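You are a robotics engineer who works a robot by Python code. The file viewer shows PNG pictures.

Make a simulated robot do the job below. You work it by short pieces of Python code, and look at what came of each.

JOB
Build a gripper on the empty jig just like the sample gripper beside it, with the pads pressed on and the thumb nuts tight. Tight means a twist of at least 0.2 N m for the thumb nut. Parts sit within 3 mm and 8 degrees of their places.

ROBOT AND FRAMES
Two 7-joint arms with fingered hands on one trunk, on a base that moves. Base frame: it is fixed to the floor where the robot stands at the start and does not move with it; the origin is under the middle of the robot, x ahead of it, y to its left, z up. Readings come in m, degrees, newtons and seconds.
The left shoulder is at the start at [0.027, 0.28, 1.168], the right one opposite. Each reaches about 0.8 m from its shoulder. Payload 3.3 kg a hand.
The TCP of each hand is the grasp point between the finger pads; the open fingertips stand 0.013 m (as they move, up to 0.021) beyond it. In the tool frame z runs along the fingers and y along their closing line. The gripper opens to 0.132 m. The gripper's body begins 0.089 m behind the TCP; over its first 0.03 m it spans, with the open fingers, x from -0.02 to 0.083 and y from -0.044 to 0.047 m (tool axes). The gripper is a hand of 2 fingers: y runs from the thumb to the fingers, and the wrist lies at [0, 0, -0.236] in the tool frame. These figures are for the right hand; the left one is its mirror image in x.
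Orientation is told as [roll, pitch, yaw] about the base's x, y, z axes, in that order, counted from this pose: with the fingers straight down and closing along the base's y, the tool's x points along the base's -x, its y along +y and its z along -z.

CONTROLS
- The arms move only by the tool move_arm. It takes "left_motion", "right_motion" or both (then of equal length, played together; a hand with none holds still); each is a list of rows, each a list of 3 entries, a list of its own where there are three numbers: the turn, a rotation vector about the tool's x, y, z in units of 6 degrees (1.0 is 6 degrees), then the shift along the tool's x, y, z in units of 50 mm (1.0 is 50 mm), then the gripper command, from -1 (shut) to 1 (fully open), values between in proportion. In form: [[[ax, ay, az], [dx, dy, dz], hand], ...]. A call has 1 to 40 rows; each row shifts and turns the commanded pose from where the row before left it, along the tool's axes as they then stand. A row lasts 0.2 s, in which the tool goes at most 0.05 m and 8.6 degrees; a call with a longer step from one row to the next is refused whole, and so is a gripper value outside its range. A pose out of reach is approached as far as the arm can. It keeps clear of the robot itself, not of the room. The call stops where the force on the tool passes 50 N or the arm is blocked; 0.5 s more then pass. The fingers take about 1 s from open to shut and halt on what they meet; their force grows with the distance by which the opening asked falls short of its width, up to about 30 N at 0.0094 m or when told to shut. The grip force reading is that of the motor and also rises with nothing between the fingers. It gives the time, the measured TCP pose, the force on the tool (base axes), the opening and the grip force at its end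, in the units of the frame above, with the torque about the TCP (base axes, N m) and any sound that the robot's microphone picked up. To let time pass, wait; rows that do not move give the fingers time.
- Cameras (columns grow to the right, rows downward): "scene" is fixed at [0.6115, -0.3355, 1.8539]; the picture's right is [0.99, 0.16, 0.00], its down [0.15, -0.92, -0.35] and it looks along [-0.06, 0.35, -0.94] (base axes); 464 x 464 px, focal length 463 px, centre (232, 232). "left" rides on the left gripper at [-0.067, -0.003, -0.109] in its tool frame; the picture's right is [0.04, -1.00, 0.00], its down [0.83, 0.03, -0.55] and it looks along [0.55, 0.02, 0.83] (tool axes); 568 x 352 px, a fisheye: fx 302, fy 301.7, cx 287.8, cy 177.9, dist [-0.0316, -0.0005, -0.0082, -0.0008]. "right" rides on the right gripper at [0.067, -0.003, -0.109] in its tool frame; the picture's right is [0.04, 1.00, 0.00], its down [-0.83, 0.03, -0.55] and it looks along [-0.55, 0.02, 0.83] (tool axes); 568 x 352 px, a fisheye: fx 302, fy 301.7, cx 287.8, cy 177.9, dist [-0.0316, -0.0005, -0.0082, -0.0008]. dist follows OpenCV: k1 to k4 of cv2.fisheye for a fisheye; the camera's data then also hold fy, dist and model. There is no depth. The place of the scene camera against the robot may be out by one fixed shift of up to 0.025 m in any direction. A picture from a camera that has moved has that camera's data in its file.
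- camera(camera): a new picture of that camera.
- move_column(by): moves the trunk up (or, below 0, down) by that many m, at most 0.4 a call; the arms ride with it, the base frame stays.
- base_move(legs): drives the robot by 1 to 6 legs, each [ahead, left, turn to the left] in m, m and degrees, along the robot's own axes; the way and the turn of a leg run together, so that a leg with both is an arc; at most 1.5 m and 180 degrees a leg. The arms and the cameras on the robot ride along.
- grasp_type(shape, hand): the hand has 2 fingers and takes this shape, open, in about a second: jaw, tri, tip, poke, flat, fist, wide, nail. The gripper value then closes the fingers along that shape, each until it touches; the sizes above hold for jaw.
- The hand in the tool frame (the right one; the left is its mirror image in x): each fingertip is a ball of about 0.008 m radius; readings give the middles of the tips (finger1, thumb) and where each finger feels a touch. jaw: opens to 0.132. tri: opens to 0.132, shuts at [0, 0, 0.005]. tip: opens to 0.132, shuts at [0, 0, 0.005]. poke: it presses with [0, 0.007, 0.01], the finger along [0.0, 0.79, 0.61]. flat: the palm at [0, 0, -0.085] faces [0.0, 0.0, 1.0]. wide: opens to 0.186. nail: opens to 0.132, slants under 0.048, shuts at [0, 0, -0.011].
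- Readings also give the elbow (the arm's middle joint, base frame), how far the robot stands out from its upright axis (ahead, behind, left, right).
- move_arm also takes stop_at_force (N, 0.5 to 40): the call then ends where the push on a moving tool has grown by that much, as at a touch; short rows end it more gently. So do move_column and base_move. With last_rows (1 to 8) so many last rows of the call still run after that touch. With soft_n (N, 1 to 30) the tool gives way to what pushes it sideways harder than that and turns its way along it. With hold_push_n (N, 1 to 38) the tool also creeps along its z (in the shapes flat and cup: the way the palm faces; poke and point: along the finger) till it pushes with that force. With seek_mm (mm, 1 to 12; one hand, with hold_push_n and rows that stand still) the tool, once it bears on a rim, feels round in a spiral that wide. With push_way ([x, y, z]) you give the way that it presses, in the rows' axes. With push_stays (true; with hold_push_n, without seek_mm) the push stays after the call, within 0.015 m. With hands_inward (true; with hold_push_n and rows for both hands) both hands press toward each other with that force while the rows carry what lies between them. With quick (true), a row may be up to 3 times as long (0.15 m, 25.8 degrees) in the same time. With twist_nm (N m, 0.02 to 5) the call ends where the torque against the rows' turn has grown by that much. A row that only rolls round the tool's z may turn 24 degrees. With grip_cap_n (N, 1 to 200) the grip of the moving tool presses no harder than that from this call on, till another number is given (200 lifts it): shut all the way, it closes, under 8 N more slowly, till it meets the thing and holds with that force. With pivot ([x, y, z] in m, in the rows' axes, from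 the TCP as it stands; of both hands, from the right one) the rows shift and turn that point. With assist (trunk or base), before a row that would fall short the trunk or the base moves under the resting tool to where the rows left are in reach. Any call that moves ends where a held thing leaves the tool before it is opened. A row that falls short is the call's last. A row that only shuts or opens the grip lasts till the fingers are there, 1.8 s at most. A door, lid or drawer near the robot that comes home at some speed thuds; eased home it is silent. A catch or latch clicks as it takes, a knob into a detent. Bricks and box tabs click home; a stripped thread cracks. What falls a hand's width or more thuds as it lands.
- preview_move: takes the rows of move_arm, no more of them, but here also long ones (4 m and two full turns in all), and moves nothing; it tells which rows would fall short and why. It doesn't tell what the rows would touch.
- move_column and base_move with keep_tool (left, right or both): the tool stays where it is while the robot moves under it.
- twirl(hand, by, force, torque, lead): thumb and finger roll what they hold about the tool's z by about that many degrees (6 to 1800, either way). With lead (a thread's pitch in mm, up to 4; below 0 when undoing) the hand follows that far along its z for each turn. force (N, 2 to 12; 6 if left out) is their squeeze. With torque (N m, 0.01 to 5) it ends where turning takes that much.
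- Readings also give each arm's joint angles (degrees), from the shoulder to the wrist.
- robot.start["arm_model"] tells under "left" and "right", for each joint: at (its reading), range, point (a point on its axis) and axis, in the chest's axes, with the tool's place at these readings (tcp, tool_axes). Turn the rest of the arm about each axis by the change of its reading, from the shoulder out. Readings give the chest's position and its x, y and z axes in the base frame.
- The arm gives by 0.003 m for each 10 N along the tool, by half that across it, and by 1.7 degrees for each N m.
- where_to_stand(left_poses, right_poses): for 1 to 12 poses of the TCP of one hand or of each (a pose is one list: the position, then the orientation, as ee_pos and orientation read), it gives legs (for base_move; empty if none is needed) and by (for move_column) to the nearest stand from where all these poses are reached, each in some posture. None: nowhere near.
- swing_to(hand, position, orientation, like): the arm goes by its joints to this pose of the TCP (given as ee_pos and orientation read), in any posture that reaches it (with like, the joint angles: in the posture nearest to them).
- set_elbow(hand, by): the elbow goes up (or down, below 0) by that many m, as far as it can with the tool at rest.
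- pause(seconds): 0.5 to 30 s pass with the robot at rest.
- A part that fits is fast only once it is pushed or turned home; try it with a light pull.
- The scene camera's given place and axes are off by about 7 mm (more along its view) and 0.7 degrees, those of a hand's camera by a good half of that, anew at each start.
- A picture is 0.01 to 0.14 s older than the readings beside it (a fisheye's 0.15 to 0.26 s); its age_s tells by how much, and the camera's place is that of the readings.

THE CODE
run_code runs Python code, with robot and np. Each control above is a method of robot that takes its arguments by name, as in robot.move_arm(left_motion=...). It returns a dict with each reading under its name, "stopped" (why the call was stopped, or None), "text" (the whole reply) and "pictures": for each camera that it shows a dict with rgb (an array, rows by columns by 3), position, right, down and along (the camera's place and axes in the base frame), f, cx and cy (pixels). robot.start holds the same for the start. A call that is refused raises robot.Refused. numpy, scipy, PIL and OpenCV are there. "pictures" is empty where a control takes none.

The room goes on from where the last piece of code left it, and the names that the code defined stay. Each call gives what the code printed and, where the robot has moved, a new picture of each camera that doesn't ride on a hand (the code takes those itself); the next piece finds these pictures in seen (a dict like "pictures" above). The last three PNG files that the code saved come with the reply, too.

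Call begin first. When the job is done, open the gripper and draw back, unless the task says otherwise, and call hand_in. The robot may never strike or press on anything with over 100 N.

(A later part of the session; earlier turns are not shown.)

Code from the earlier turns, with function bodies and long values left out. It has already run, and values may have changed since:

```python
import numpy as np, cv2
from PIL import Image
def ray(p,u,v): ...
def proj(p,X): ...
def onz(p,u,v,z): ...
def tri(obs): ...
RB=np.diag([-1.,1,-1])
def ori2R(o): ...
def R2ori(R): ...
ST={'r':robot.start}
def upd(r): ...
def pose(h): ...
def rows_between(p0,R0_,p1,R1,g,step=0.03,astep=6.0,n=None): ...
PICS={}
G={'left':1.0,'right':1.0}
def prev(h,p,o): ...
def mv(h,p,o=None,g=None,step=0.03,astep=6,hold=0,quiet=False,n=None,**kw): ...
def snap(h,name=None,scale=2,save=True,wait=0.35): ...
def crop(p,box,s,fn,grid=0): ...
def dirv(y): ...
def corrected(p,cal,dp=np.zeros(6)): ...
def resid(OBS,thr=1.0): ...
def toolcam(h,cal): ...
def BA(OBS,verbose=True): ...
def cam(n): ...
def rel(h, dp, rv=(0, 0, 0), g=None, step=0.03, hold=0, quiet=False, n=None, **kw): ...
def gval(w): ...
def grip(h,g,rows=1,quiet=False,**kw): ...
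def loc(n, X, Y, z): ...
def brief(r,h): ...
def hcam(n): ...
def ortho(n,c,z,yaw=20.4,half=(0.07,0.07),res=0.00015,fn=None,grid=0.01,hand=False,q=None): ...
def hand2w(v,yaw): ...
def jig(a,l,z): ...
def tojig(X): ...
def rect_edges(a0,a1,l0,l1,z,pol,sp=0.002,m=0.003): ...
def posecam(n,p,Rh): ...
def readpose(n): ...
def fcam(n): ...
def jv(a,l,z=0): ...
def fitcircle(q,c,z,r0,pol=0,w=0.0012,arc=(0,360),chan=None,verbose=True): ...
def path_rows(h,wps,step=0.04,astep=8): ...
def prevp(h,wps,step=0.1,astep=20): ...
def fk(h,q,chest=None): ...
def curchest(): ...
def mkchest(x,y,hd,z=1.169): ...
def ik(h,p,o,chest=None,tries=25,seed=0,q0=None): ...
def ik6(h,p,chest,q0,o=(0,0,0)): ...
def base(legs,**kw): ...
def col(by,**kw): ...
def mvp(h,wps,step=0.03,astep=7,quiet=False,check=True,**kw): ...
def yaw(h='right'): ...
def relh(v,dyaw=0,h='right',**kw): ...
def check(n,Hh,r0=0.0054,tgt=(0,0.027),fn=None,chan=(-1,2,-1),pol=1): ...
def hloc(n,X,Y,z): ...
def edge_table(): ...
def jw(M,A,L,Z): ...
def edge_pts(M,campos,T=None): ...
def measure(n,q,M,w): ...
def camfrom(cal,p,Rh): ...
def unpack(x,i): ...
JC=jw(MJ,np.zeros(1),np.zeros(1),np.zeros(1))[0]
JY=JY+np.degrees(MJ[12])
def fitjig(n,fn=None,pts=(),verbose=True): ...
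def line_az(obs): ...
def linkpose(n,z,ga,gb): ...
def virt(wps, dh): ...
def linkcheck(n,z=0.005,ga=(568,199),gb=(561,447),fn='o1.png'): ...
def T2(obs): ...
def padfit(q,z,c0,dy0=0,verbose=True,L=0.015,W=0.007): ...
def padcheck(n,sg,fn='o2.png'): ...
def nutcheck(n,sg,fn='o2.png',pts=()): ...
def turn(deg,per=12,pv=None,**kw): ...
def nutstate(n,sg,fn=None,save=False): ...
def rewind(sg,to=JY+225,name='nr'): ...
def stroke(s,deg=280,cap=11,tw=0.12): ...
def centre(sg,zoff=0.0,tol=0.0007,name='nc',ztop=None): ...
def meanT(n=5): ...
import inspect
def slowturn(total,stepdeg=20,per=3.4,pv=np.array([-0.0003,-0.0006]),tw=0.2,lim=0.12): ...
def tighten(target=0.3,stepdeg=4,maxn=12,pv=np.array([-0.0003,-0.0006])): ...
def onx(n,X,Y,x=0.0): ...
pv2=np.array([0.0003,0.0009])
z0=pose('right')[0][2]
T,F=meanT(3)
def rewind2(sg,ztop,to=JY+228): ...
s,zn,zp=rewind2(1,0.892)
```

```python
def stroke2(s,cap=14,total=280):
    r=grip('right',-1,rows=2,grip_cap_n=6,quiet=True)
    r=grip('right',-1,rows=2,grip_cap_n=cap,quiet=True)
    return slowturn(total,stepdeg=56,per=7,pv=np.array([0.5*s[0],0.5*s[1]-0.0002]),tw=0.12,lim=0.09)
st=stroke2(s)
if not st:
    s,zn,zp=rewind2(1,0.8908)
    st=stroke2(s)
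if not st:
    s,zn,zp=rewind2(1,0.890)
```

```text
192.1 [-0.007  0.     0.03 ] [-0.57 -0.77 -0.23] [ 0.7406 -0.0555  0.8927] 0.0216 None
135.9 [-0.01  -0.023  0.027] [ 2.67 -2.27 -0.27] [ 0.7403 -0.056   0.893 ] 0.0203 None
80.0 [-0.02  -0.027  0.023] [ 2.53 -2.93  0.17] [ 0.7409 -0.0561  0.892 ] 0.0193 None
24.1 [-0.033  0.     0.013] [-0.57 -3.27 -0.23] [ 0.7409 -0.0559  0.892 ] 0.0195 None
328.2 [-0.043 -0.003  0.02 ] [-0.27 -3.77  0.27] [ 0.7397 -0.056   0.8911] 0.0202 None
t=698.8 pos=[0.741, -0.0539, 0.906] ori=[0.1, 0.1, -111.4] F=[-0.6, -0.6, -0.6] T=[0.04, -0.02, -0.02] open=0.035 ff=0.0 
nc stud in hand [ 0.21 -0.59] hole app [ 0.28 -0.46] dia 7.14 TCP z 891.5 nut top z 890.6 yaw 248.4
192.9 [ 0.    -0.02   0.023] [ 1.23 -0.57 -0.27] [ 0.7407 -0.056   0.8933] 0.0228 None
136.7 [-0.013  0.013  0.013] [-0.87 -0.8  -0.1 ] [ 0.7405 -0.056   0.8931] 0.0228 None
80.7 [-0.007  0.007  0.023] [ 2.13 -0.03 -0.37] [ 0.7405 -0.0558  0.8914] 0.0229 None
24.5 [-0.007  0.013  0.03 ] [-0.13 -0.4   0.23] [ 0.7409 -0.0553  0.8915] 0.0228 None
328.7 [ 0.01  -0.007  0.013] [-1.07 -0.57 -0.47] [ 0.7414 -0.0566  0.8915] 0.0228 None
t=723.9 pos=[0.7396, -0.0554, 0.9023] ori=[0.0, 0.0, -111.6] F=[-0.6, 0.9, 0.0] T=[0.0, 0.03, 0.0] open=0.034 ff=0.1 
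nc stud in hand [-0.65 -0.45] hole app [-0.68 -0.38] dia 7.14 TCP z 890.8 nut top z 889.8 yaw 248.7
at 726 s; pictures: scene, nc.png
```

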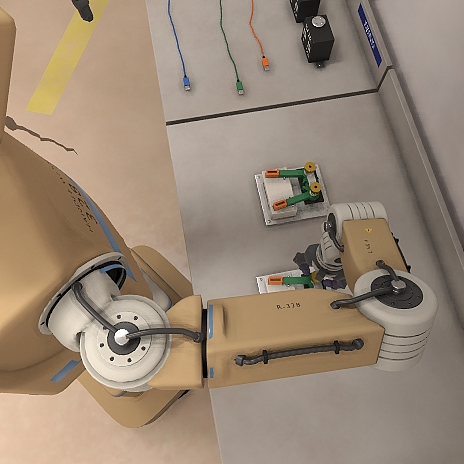

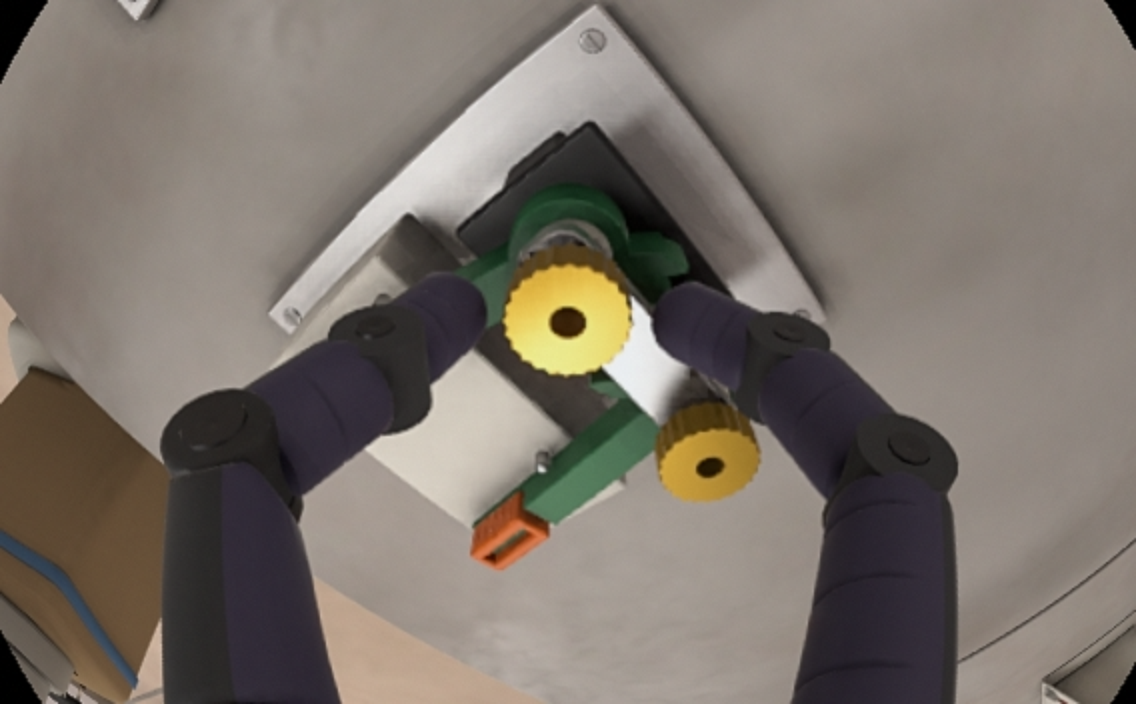

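```python
st=stroke2(s)
if not st:
    s,zn,zp=rewind2(1,0.8892)
    st=stroke2(s,cap=18)
print(st,yaw())
```

```text
192.4 [ 0.023 -0.003  0.023] [-2.93  1.73 -0.13] [ 0.7398 -0.0562  0.8896] 0.0215 None
136.2 [0.013 0.003 0.043] [-0.87  3.37  0.13] [ 0.7411 -0.0555  0.891 ] 0.0217 None
80.5 [-0.02  -0.023 -0.003] [2.5 0.3 0.3] [ 0.7416 -0.0558  0.8908] 0.0219 None
24.5 [-0.017 -0.003  0.02 ] [ 0.77 -0.47 -0.07] [ 0.7421 -0.0551  0.8911] 0.0209 None
328.9 [-0.027  0.01   0.027] [-0.93 -1.3   0.5 ] [ 0.7417 -0.0552  0.8909] 0.0209 None
t=748.6 pos=[0.742, -0.0562, 0.9032] ori=[-0.2, -0.1, -111.4] F=[-1.0, 0.2, -0.8] T=[0.02, 0.04, -0.02] open=0.0341 ff=0.0 
nc stud in hand [-0.48 -0.02] hole app [0.22 0.04] dia 7.21 TCP z 889.1 nut top z 889.2 yaw 248.3
192.6 [ 0.    -0.033  0.023] [-0.7   1.57 -0.07] [ 0.7411 -0.0558  0.8902] 0.0217 None
136.3 [0.    0.01  0.007] [1.4  2.93 0.07] [ 0.7402 -0.0567  0.889 ] 0.0214 None
80.1 [0.007 0.023 0.02 ] [-0.8  3.3 -0. ] [ 0.7413 -0.0573  0.8881] 0.0214 None
24.6 [ 0.023 -0.007  0.01 ] [-1.03  1.83  0.  ] [ 0.7416 -0.0571  0.8883] 0.0201 None
328.5 [ 0.02 -0.01  0.02] [-1.57  1.87 -0.13] [ 0.7417 -0.0572  0.8881] 0.0198 None
False -31.5
at 767 s; pictures: scene, nc.png
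```

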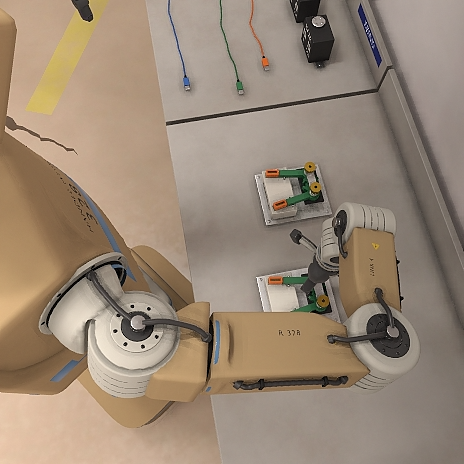

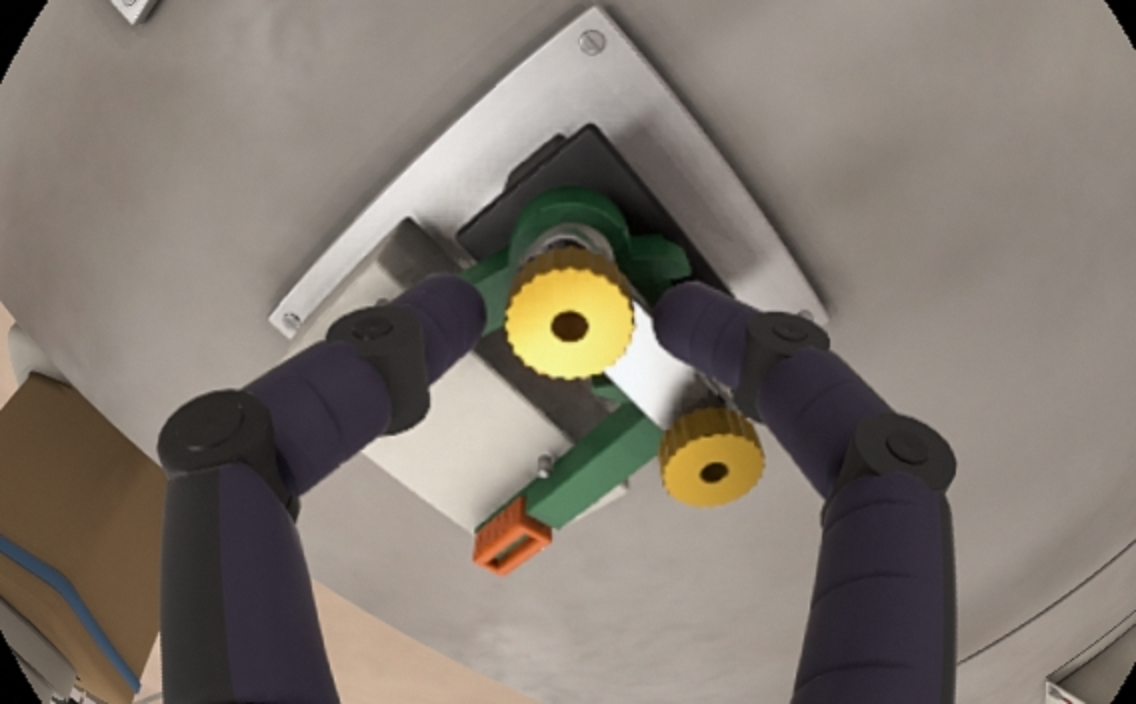

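```python
s,zn,zp=rewind2(1,0.8888)
r=grip('right',-1,rows=2,grip_cap_n=6,quiet=True)
r=grip('right',-1,rows=2,grip_cap_n=22,quiet=True)
pv2=np.array([0.5*s[0],0.5*s[1]-0.0002])
st=slowturn(270,stepdeg=27,per=4.5,pv=pv2,tw=0.2,lim=0.11)
```

```text
t=773.3 pos=[0.7402, -0.0563, 0.9044] ori=[0.1, -0.3, -111.6] F=[-0.4, 0.0, -0.2] T=[-0.01, 0.02, 0.0] open=0.0351 ff=0.1 
nc stud in hand [0.16 0.27] hole app [0.38 0.28] dia 7.07 TCP z 888.8 nut top z 888.2 yaw 248.5
221.3 [-0.037  0.02  -0.01 ] [-0.97 -0.1   0.53] [ 0.7417 -0.056   0.888 ] 0.0211 None
194.8 [-0.017 -0.013  0.043] [-1.13  1.93  0.  ] [ 0.7417 -0.056   0.8879] 0.0212 None
167.9 [-0.017  0.027  0.097] [-0.33  2.6   0.13] [ 0.7409 -0.0569  0.8883] 0.0211 None
140.7 [-0.017  0.01   0.137] [ 1.07  2.87 -0.23] [ 0.7408 -0.0567  0.8883] 0.0213 None
at 788 s; pictures: scene, nc.png
```

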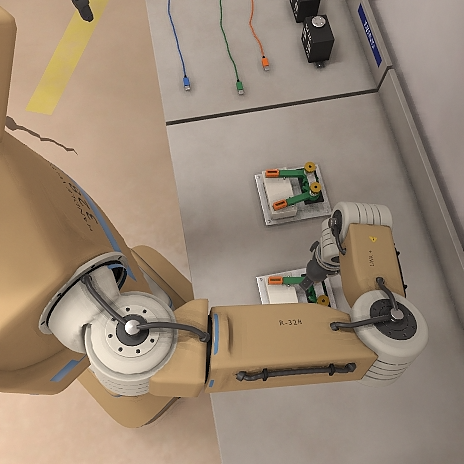

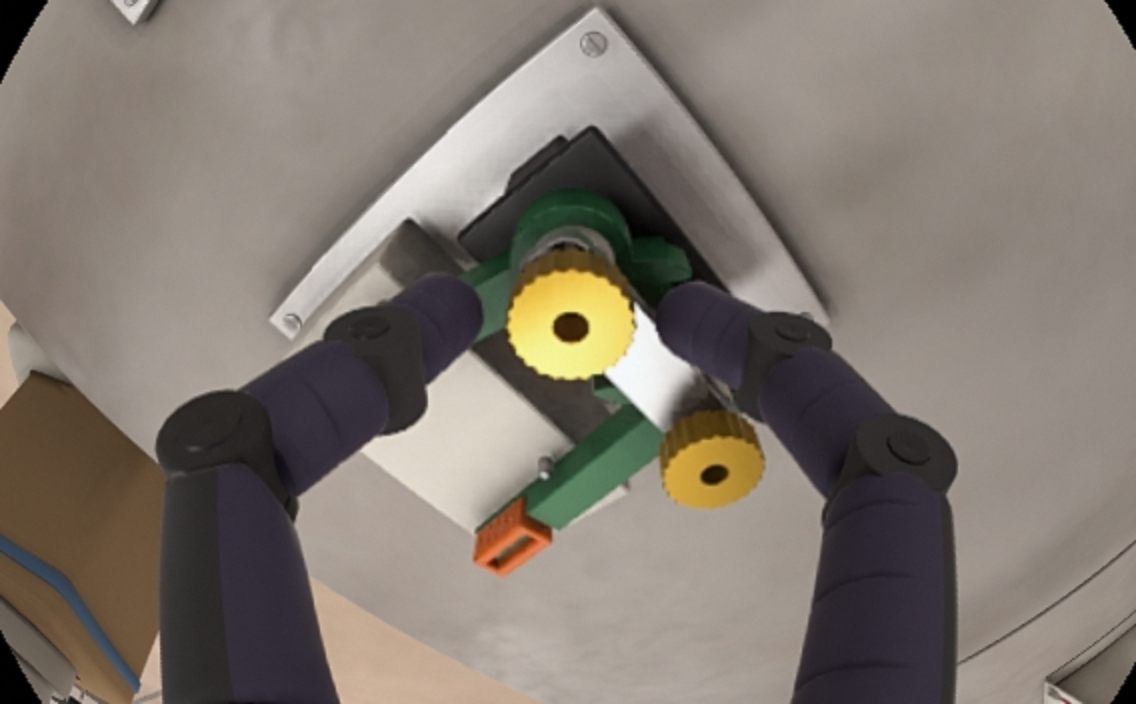

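```python
def tighten(target=0.28,stepdeg=5,maxn=12,pv=np.array([0,-0.0002])):
    best=0
    for k in range(maxn):
        rows=[[[0,0,stepdeg/2/6],[0,0,0],float(G['right'])]]*2
        r=upd(robot.move_arm(right_motion=rows,pivot=[float(-pv[0]),float(pv[1]),0.005])); st=r['stopped']
        heard=[l for l in r['text'].split('\n') if 'heard' in l]
        T,F=meanT(6); print(round(yaw()%360,1),T.round(3),F.round(2), pose('right')[0].round(4),ST['r']['right_opening'],st,heard)
        if st or T[2]>target or heard or np.linalg.norm(F)>7 or T[2]<best-0.07: return T
        best=max(best,T[2])
    return T
r=grip('right',-1,rows=2,grip_cap_n=30)
snap('right','ta')
tighten(0.28,5,14,pv2)
snap('right','tb')
```

```text
t=788.5 pos=[0.7407, -0.0567, 0.8883] ori=[0.1, 0.0, 140.7] F=[0.6, 1.9, 0.2] T=[-0.01, 0.02, 0.16] open=0.0207 ff=29.8 right_mean force: [1.68, 2.47, 0.13]|right_touch: [[-0.0008, 0.0114, 0.0047], [-0.0001, -0.0123, 0.0041]]
[[0.0002, 0.0169, 0.0053], [0.0002, -0.018, 0.0044]]
135.8 [-0.005  0.027  0.16 ] [-0.35  2.92  0.38] [ 0.741  -0.0567  0.8883] 0.0207 None []
130.7 [-0.015  0.025  0.178] [ 1.62  3.03 -0.23] [ 0.7408 -0.0567  0.8884] 0.0206 None []
125.7 [-0.002  0.007  0.173] [1.98 3.38 0.12] [ 0.7408 -0.0566  0.8883] 0.0206 None []
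120.5 [-0.023  0.005  0.192] [ 1.07  3.45 -0.35] [ 0.7409 -0.0566  0.8883] 0.0206 None []
115.8 [-0.012  0.013  0.227] [1.28 4.62 0.13] [ 0.741  -0.0568  0.8884] 0.0206 None []
110.8 [-0.003  0.007  0.212] [ 1.67  3.5  -0.12] [ 0.7412 -0.0565  0.8883] 0.0206 None []
105.7 [-0.003  0.037  0.225] [ 1.87  2.77 -0.13] [ 0.7412 -0.0565  0.8882] 0.0206 None []
101.0 [-0.012  0.05   0.263] [0.57 3.02 0.07] [ 0.7409 -0.0545  0.8869] 0.0207 None []
95.8 [-0.023  0.05   0.258] [1.9  1.72 0.03] [ 0.7408 -0.0547  0.887 ] 0.0207 None []
90.9 [0.007 0.037 0.297] [1.9  2.97 0.  ] [ 0.7409 -0.0548  0.887 ] 0.0207 None []
at 813 s; pictures: scene, ta.png, tb.png
```

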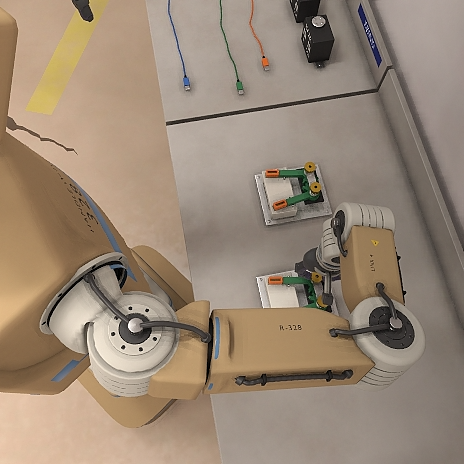

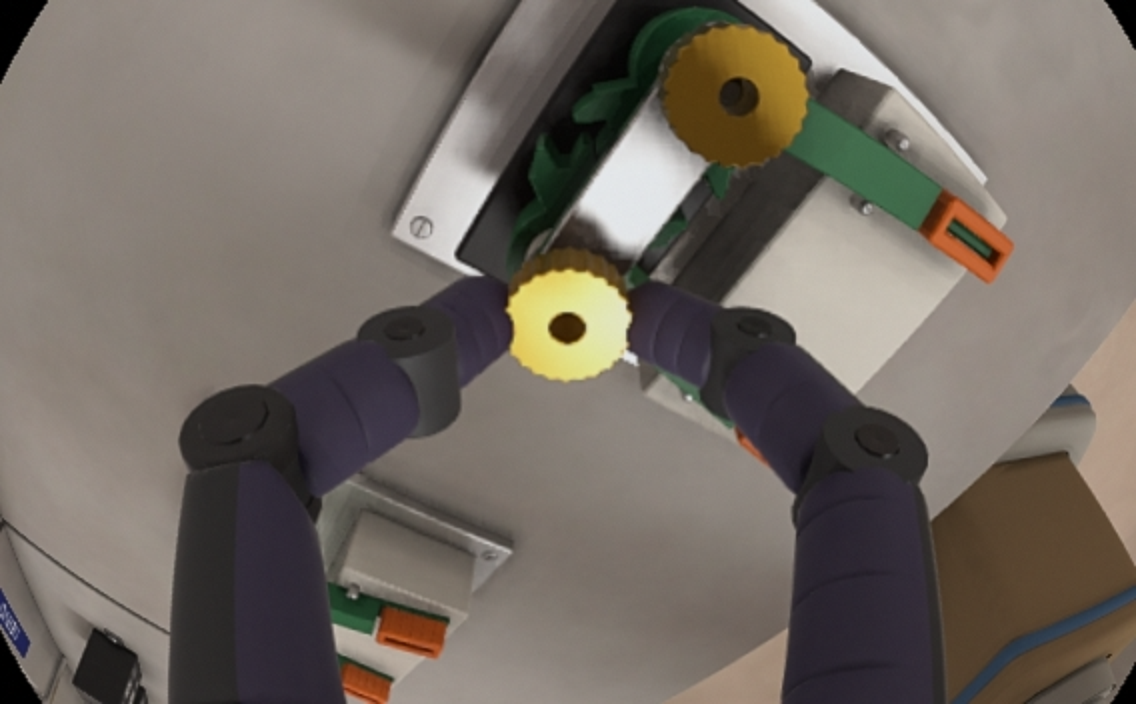

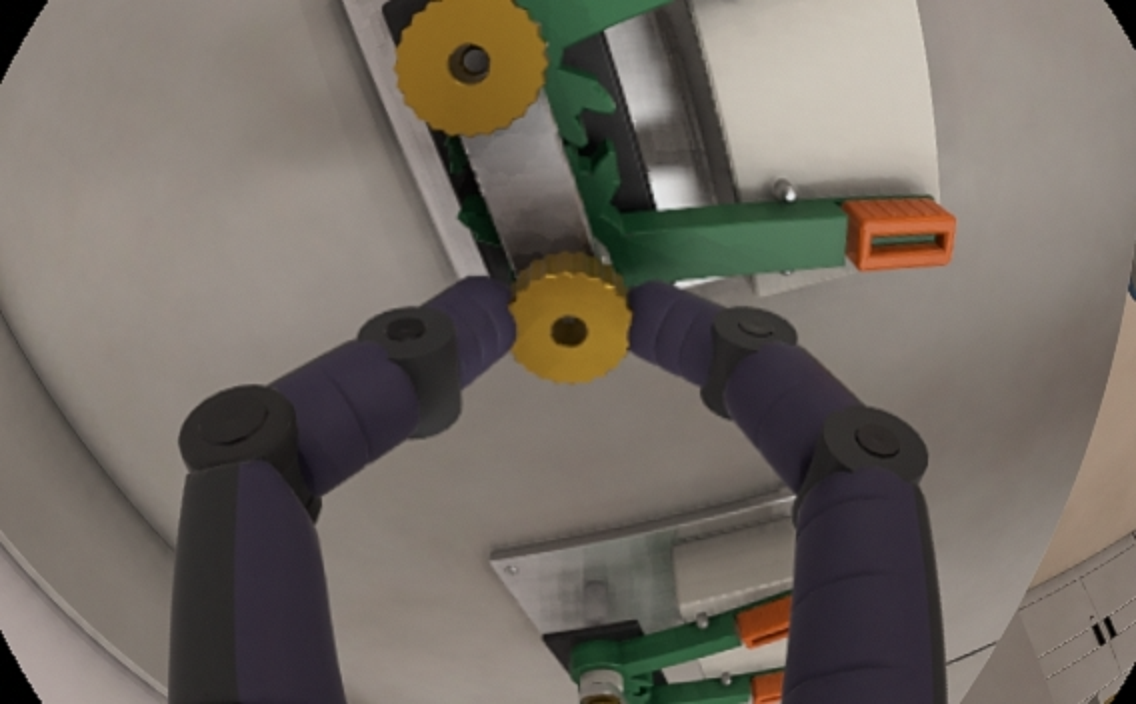

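```python
T,F=meanT(10); print('held',T.round(3),F.round(2))
r=grip('right',-1,rows=1,grip_cap_n=14,quiet=True)
r=grip('right',gval(0.034),rows=4)
T,F=meanT(10); print('zero',T.round(3),F.round(2))
p=pose('right')[0]
r=mv('right',[p[0],p[1],0.915],[0,0,yaw()],step=0.005,quiet=True)
r=mv('right',jig(0,-0.027,0.915),[0,0,JY+120],step=0.01,hold=1,quiet=True)
r=mv('right',jig(0,-0.027,0.899),[0,0,JY+120],step=0.003,hold=1,quiet=True)
snap('right','nr',save=False); p,Rh=fitjig('nr',None); X=tojig(p)
r=rel('right',jv(-X[0],-0.027-X[1],0.8885-X[2]),step=0.003,hold=1,quiet=True)
s,zn,zp=centre(-1,0.0,ztop=0.8885)
```

```text
held [0.004 0.036 0.283] [1.98 3.2  0.08]
t=818.6 pos=[0.7404, -0.0555, 0.8877] ori=[0.2, -0.2, 90.5] F=[0.1, -0.4, -0.1] T=[0.05, -0.03, -0.04] open=0.0338 ff=0.0 right_mean force: [0.18, 0.4, 0.0]
[[0.0001, 0.0247, 0.0055], [-0.0001, -0.0254, 0.0041]]
zero [0.001 0.005 0.001] [-0.2  -0.16 -0.29]
nr n 123 med px 0.13 corr mm [ 0.35 -0.32  0.85] | TCP in jig [ -0.2  -27.12 899.01] ori [ -0.03  -0.07 140.26]
nc stud in hand [-1.28  0.05] hole app [-0.56  0.13] dia 7.15 TCP z 887.9 nut top z 888.1 yaw 140.4
nc stud in hand [-0.08  0.08] hole app [0.33 0.15] dia 7.11 TCP z 888.5 nut top z 888.1 yaw 140.4
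at 829 s; pictures: scene, nc.png
```

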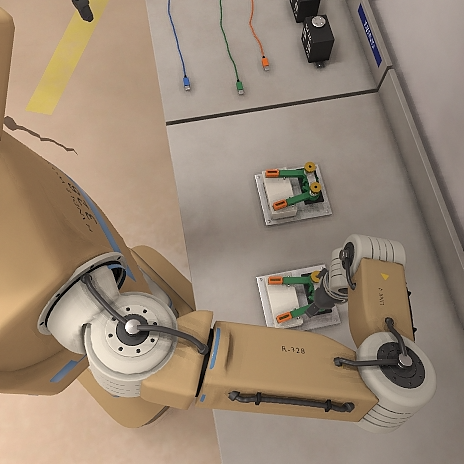

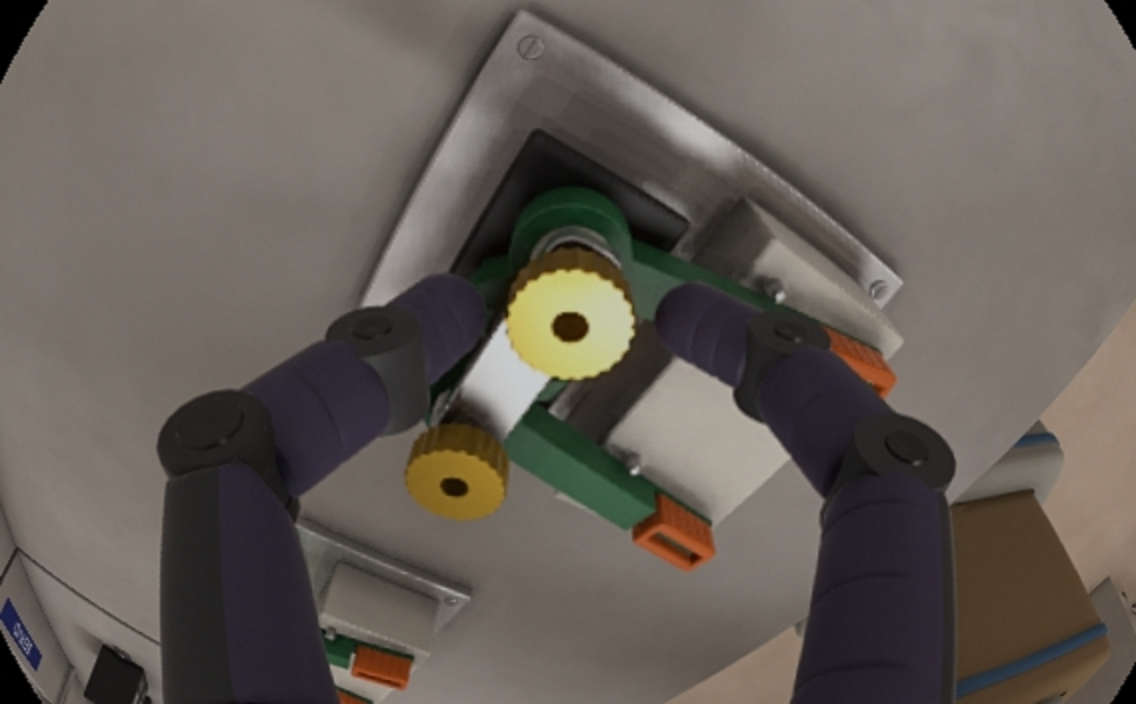

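```python
r=grip('right',-1,rows=2,grip_cap_n=6,quiet=True)
r=grip('right',-1,rows=2,grip_cap_n=30)
T,F=meanT(4); print(T.round(3),F.round(2))
tighten(0.255,1.5,12,np.array([0,-0.0002]))
T,F=meanT(10); print('held',T.round(3),F.round(2))
```

```text
t=830.6 pos=[0.7598, -0.1068, 0.8886] ori=[-0.1, 0.0, 140.3] F=[-0.6, 0.4, -0.2] T=[0.0, 0.05, -0.06] open=0.021 ff=30.3 right_mean force: [-0.15, -0.08, 0.18]|right_touch: [[-0.0004, 0.0136, 0.0049], [0.0004, -0.0116, 0.0049]]
[[-0.0002, 0.0171, 0.0047], [0.0003, -0.0183, 0.0042]]
[-0.02   0.012 -0.045] [ 0.65  0.85 -0.12]
139.4 [-0.017  0.015  0.003] [ 1.75  0.55 -0.3 ] [ 0.7598 -0.1067  0.8887] 0.0213 None []
137.7 [-0.02   0.013  0.058] [1.67 0.42 0.18] [ 0.7598 -0.1067  0.8885] 0.0213 None []
136.2 [-0.015  0.018  0.093] [ 2.2   0.53 -2.6 ] [ 0.7596 -0.1067  0.8891] 0.0213 None []
134.9 [-0.017  0.01   0.137] [-1.02 -0.68 -2.87] [ 0.7601 -0.1062  0.8898] 0.0213 None []
133.5 [-0.033  0.015  0.18 ] [-1.12  0.05 -1.2 ] [ 0.7601 -0.1063  0.8896] 0.0213 None []
132.2 [0.013 0.003 0.225] [-1.5   2.33 -0.72] [ 0.7602 -0.1065  0.8896] 0.0213 None []
130.5 [0.003 0.012 0.24 ] [ 2.25  1.33 -0.27] [ 0.7598 -0.1063  0.8896] 0.0214 None []
129.2 [-0.    -0.018  0.24 ] [ 2.6   0.55 -2.27] [ 0.7596 -0.1064  0.8899] 0.0208 None []
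127.7 [ 0.002 -0.002  0.238] [ 2.35 -0.   -0.2 ] [ 0.7604 -0.1068  0.8888] 0.0208 None []
126.3 [0.007 0.002 0.247] [ 0.13 -0.8  -0.27] [ 0.7606 -0.1068  0.8888] 0.0208 None []
124.7 [ 0.    -0.007  0.262] [ 1.8   2.18 -0.42] [ 0.7605 -0.107   0.8889] 0.0208 None []
held [-0.003 -0.007  0.25 ] [ 1.79  1.79 -0.56]
at 862 s; pictures: scene
```

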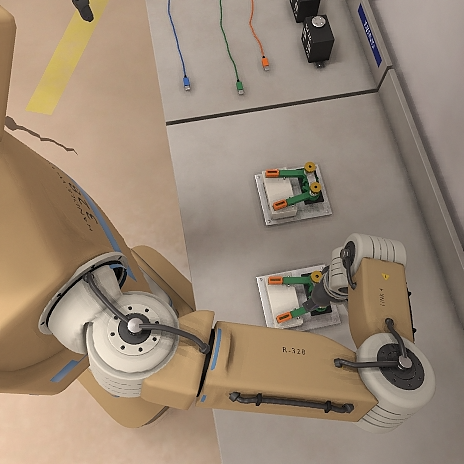

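```python
tighten(0.282,3,7,np.array([0,-0.0002]))
T,F=meanT(10); print('held',T.round(3),F.round(2))
```

```text
121.7 [-0.003 -0.015  0.272] [ 2.58  0.8  -0.22] [ 0.7604 -0.1068  0.8888] 0.0208 None []
118.8 [-0.012 -0.007  0.278] [2.65 1.28 0.02] [ 0.7603 -0.1069  0.8888] 0.0208 None []
115.6 [0.012 0.005 0.313] [-1.17 -0.52 -0.08] [ 0.7606 -0.1068  0.8889] 0.0208 None []
held [0.005 0.003 0.31 ] [-1.36 -0.7  -0.22]
at 873 s; pictures: scene
```

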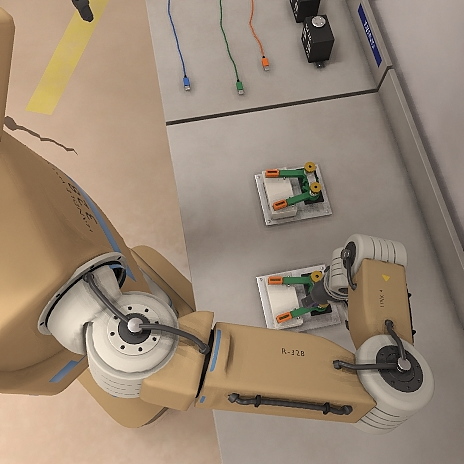

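```python
def release_nut():
    r=turn(-5,per=2.5)
    T,F=meanT(4); print('eased',T.round(3),F.round(2))
    r=grip('right',gval(0.034),rows=4,quiet=True)
    T,F=meanT(6); print('zero',T.round(3),F.round(2))
    p=pose('right')[0]
    r=mv('right',[p[0],p[1],0.915],[0,0,yaw()],step=0.005,quiet=True)
release_nut()
r=mv('right',jig(0,0.027,0.915),[0,0,JY+120],step=0.01,hold=1,quiet=True)
r=mv('right',jig(0,0.027,0.899),[0,0,JY+120],step=0.003,hold=1,quiet=True)
snap('right','nr',save=False); p,Rh=fitjig('nr',None); X=tojig(p)
r=rel('right',jv(-X[0],0.027-X[1],0.8885-X[2]),step=0.003,hold=1,quiet=True)
s,zn,zp=centre(1,0.0,ztop=0.8885)
r=grip('right',-1,rows=2,grip_cap_n=6,quiet=True)
r=grip('right',-1,rows=2,grip_cap_n=30)
T,F=meanT(4); print(T.round(3),F.round(2))
tighten(0.27,1.5,12,np.array([0,-0.0002]))
T,F=meanT(10); print('held',T.round(3),F.round(2))
```

```text
t=873.8 pos=[0.7606, -0.1068, 0.8889] ori=[0.1, -0.1, 120.3] F=[-0.4, -1.2, -0.6] T=[0.0, 0.02, 0.04] open=0.0207 ff=30.1 right_touch: [[-0.0003, 0.0127, 0.0038], [0.0007, -0.0135, 0.0034]]
eased [-0.015  0.01   0.092] [-0.73 -1.12 -0.05]
zero [ 0.008 -0.002  0.002] [ 0.18 -0.12  0.08]
nr n 128 med px 0.1 corr mm [-0.45  0.45  0.99] | TCP in jig [ -0.14  26.79 900.22] ori [ -0.26   0.03 140.58]
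nc stud in hand [-0.21  0.23] hole app [0.6  0.26] dia 7.18 TCP z 887.8 nut top z 888.1 yaw 140.7
t=886.5 pos=[0.7429, -0.0573, 0.8862] ori=[-0.2, 0.2, 140.6] F=[2.5, -3.0, 0.6] T=[-0.03, 0.0, 0.05] open=0.0229 ff=29.9 right_mean force: [0.7, -1.98, 0.07]|right_touch: [[-0.0012, 0.0128, 0.0038], [-0.0004, -0.0121, 0.0033]]
[[-0.0012, 0.0185, 0.0044], [0.0006, -0.017, 0.0036]]
[-0.025 -0.005  0.042] [ 2.45 -2.08  0.45]
139.4 [-0.022  0.007  0.097] [ 1.5  -3.    0.37] [ 0.743  -0.0574  0.8862] 0.0228 None []
137.8 [-0.018  0.008  0.048] [ 1.02 -2.53 -0.35] [ 0.7424 -0.057   0.8862] 0.0229 None []
136.5 [-0.005  0.007  0.013] [ 1.   -0.42 -0.32] [ 0.7417 -0.0572  0.8873] 0.0229 None []
held [-0.013 -0.004  0.019] [ 1.55 -0.02  0.23]
at 898 s; pictures: scene, nc.png
```

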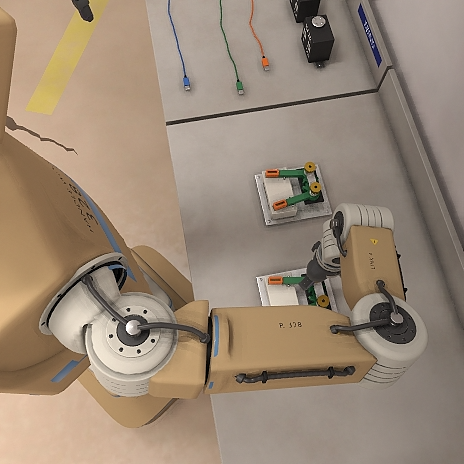

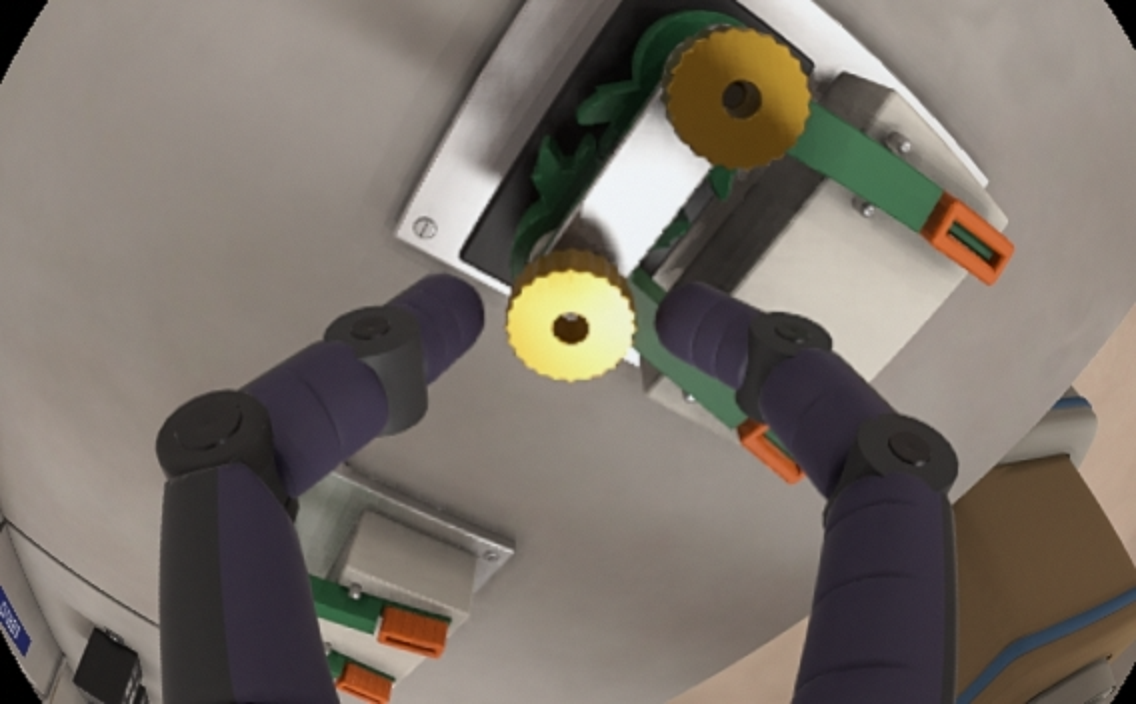

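```python
snap('right','tc')
tighten(0.27,1.5,12,np.array([0,-0.0002]))
T,F=meanT(10); print('held',T.round(3),F.round(2))
snap('right','td')
```

```text
134.8 [-0.025 -0.017  0.028] [ 2.97 -0.67  0.07] [ 0.7413 -0.0568  0.8873] 0.0228 None []
133.6 [-0.02   0.     0.058] [ 3.13 -0.23  0.13] [ 0.7413 -0.0568  0.8872] 0.0228 None []
131.9 [-0.043 -0.015  0.11 ] [ 2.68  0.15 -0.07] [ 0.7408 -0.0564  0.8862] 0.0228 None []
130.6 [-0.022  0.012  0.11 ] [3.23 0.12 0.12] [ 0.7406 -0.0561  0.8863] 0.0228 None []
129.1 [-0.028  0.04   0.123] [-1.13 -0.95 -2.73] [ 0.7414 -0.0561  0.8883] 0.0225 None []
127.8 [-0.03   0.023  0.168] [-1.48 -0.92 -0.67] [ 0.7416 -0.0562  0.8881] 0.0226 None []
126.1 [-0.06   0.018  0.198] [-1.38 -2.95 -0.3 ] [ 0.7416 -0.056   0.8881] 0.0226 None []
125.0 [-0.03   0.032  0.223] [-1.15 -1.67 -0.55] [ 0.7417 -0.0562  0.8882] 0.0226 None []
123.6 [-0.033  0.022  0.238] [ 1.77 -0.22 -1.57] [ 0.7413 -0.0561  0.8882] 0.0222 None []
121.8 [-0.03   0.028  0.262] [ 2.45  0.13 -0.63] [ 0.7411 -0.0558  0.888 ] 0.0222 None []
120.5 [-0.022  0.025  0.272] [2.45 0.08 0.35] [ 0.741  -0.0558  0.8881] 0.0222 None []
held [-0.026  0.023  0.271] [ 2.63  0.11 -0.08]
at 928 s; pictures: scene, tc.png, td.png
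```

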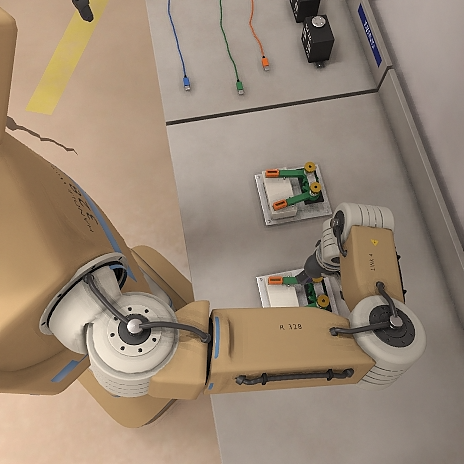

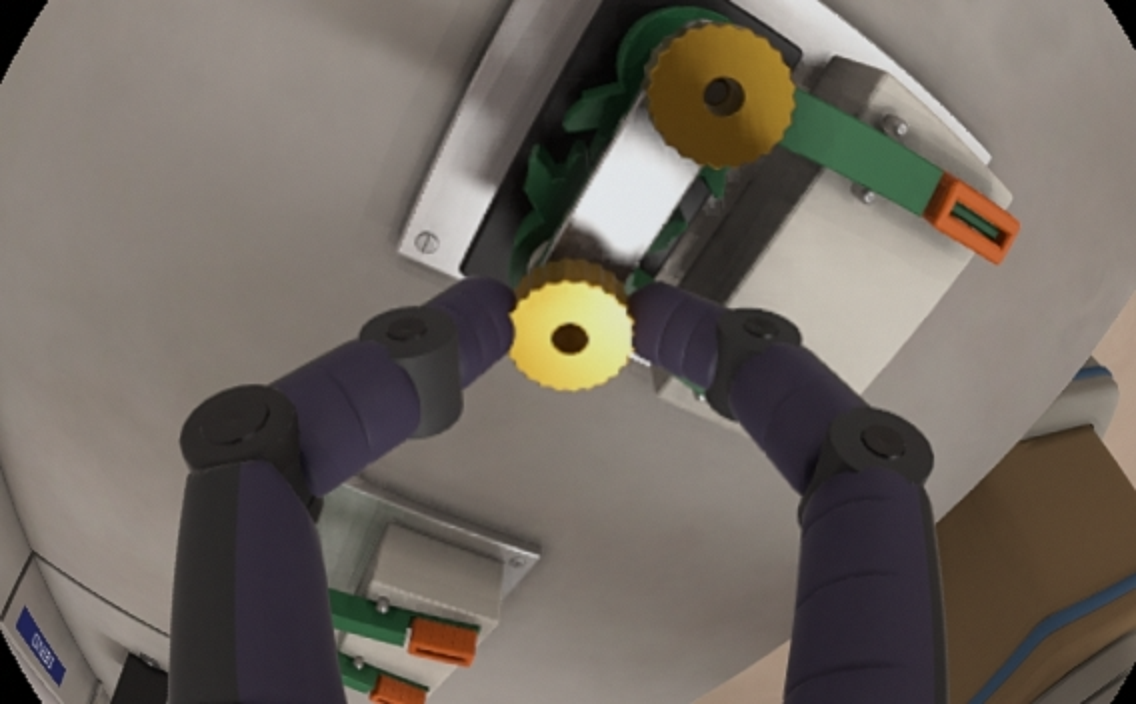

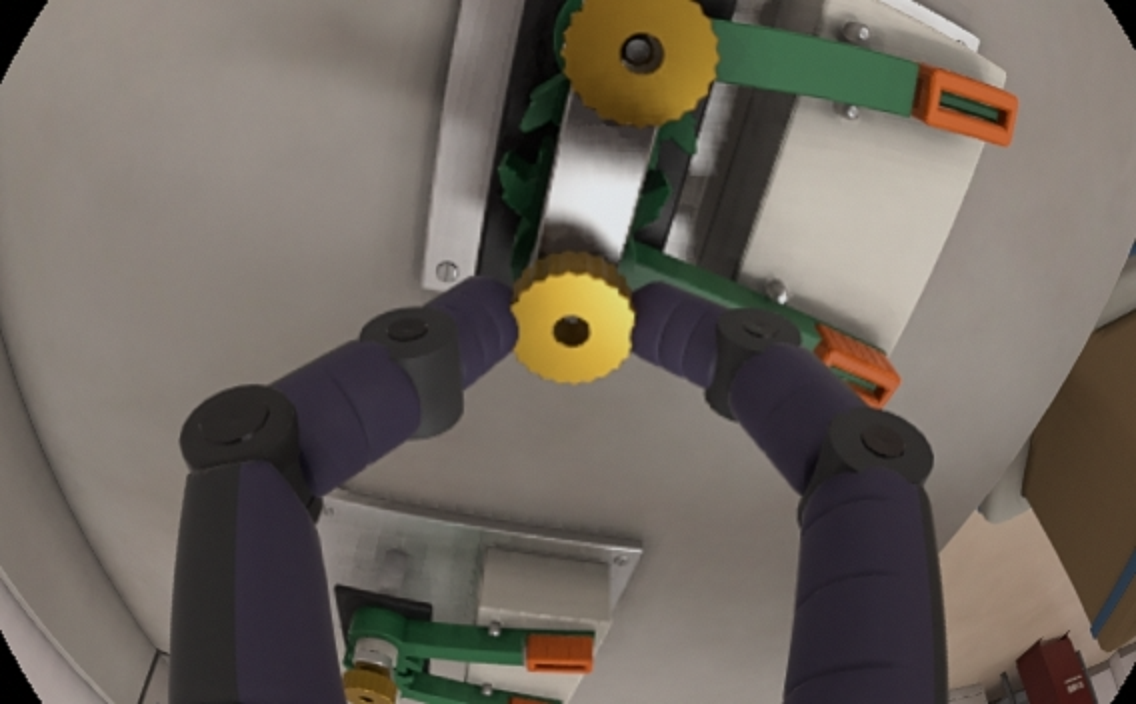

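```python
tighten(0.285,2,4,np.array([0,-0.0002]))
T,F=meanT(10); print('held',T.round(3),F.round(2))
release_nut()
G['right']=gval(0.09)
r=mv('right',jig(0,0,0.945),[0,0,JY+90],step=0.01,hold=1)
print({k:(np.round(PICS[k]['pos'],3) if 'pos' in PICS[k] else list(PICS[k].keys())) for k in ['r2','r3','r4','r5']})
for k in ['r2','r3','r4','r5']:
    p,Rh=readpose(k); print(k,p.round(3),R2ori(Rh@RB).round(1))
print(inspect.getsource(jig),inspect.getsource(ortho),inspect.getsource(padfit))
```

```text
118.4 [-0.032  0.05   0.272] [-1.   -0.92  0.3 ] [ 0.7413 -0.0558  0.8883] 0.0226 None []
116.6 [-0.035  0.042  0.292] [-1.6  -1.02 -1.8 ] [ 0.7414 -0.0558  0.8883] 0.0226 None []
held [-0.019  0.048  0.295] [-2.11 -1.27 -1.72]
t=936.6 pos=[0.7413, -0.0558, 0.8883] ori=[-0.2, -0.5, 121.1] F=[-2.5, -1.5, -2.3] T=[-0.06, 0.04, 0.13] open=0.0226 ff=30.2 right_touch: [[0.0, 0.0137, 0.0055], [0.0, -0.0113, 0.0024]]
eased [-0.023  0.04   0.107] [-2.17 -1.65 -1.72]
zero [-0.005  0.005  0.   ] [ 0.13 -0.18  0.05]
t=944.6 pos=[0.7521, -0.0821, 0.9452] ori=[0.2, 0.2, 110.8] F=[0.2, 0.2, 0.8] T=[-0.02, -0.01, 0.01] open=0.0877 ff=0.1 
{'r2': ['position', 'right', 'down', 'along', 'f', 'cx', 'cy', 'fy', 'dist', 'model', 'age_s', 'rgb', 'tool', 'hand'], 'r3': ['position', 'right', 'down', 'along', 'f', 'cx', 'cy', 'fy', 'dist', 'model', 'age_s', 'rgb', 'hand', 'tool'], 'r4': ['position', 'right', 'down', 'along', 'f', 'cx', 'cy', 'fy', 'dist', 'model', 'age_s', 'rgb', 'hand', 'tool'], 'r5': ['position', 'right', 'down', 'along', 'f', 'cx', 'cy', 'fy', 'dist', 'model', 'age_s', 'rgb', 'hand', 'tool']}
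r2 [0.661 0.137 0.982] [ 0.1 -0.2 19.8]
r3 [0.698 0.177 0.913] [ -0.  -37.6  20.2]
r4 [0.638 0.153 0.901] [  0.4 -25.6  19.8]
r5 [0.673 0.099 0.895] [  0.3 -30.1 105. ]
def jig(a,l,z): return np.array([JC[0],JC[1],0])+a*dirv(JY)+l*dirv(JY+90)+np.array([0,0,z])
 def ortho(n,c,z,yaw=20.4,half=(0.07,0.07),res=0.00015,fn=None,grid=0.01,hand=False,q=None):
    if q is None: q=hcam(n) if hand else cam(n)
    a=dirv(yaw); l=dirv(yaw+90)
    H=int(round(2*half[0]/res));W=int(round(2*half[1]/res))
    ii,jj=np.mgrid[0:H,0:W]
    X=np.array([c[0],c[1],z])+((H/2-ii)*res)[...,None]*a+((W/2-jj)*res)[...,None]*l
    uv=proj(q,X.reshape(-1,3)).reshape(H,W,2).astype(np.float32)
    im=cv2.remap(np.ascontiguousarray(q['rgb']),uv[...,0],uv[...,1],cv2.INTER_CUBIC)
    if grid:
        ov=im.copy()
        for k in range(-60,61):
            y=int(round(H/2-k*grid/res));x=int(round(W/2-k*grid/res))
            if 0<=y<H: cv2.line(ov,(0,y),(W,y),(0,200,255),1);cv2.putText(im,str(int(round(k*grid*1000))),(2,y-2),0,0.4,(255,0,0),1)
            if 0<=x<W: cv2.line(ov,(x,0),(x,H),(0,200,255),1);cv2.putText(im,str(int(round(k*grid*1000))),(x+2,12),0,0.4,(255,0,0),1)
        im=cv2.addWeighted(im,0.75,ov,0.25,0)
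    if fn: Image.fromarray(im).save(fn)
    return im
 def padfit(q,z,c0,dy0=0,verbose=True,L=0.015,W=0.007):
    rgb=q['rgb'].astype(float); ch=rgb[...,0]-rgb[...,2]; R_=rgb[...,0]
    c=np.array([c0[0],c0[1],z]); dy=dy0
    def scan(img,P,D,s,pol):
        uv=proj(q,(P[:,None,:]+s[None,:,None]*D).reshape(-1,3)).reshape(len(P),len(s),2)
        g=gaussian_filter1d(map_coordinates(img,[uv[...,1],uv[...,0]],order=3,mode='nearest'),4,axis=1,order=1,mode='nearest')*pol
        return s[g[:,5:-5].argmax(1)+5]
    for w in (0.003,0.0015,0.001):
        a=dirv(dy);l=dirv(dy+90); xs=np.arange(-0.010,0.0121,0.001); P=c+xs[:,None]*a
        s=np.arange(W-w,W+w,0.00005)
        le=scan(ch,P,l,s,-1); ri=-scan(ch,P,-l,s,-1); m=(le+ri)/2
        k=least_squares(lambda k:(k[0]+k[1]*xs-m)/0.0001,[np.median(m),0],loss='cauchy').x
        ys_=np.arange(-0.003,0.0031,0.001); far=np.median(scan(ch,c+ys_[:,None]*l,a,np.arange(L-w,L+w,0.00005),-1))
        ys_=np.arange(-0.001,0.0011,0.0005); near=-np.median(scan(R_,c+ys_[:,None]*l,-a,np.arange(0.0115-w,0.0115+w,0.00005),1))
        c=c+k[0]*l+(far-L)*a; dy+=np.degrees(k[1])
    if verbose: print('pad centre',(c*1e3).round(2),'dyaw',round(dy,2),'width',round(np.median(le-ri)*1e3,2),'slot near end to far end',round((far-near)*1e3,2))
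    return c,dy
at 945 s; pictures: scene
```

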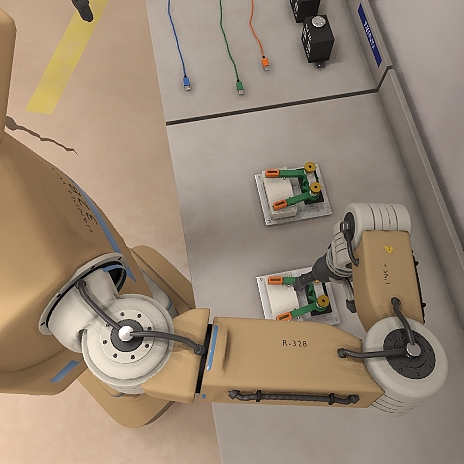

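```python
SC=np.array([0.7055,0.1785,0]); DJ=np.array([JC[0],JC[1],0])-SC
r=grip('right',1,rows=3,quiet=True)
def cmp(k,name,dz=0.0):
    p,Rh=readpose(k); o=R2ori(Rh@RB); P=p+DJ+np.array([0,0,dz])
    p0=pose('right')[0]
    r=mvp('right',[([p0[0],p0[1],0.94],ST['r']['right_orientation']),([P[0],P[1],0.94],o),(P,o)],step=0.02,astep=7)
    if r is None: return
    grip('right',1,rows=2,quiet=True)
    snap('right',name,save=False)
    a=Image.fromarray(PICS[k]['rgb']).resize((1136,704),Image.BICUBIC); b=Image.fromarray(PICS[name]['rgb']).resize((1136,704),Image.BICUBIC)
    im=Image.new('RGB',(1136,1408)); im.paste(a,(0,0)); im.paste(b,(0,704)); im.save(name+'.png')
cmp('r5','c5')
```

```text
t=948.4 pos=[0.7152, -0.1607, 0.8947] ori=[0.5, -29.7, 104.9] F=[-0.5, -0.1, -0.1] T=[-0.02, 0.01, 0.02] open=0.1313 ff=0.1 
[60.5, 88.2, -110.6, 113.4, -17.8, -1.3, -36.7]
at 949 s; pictures: scene, c5.png
```

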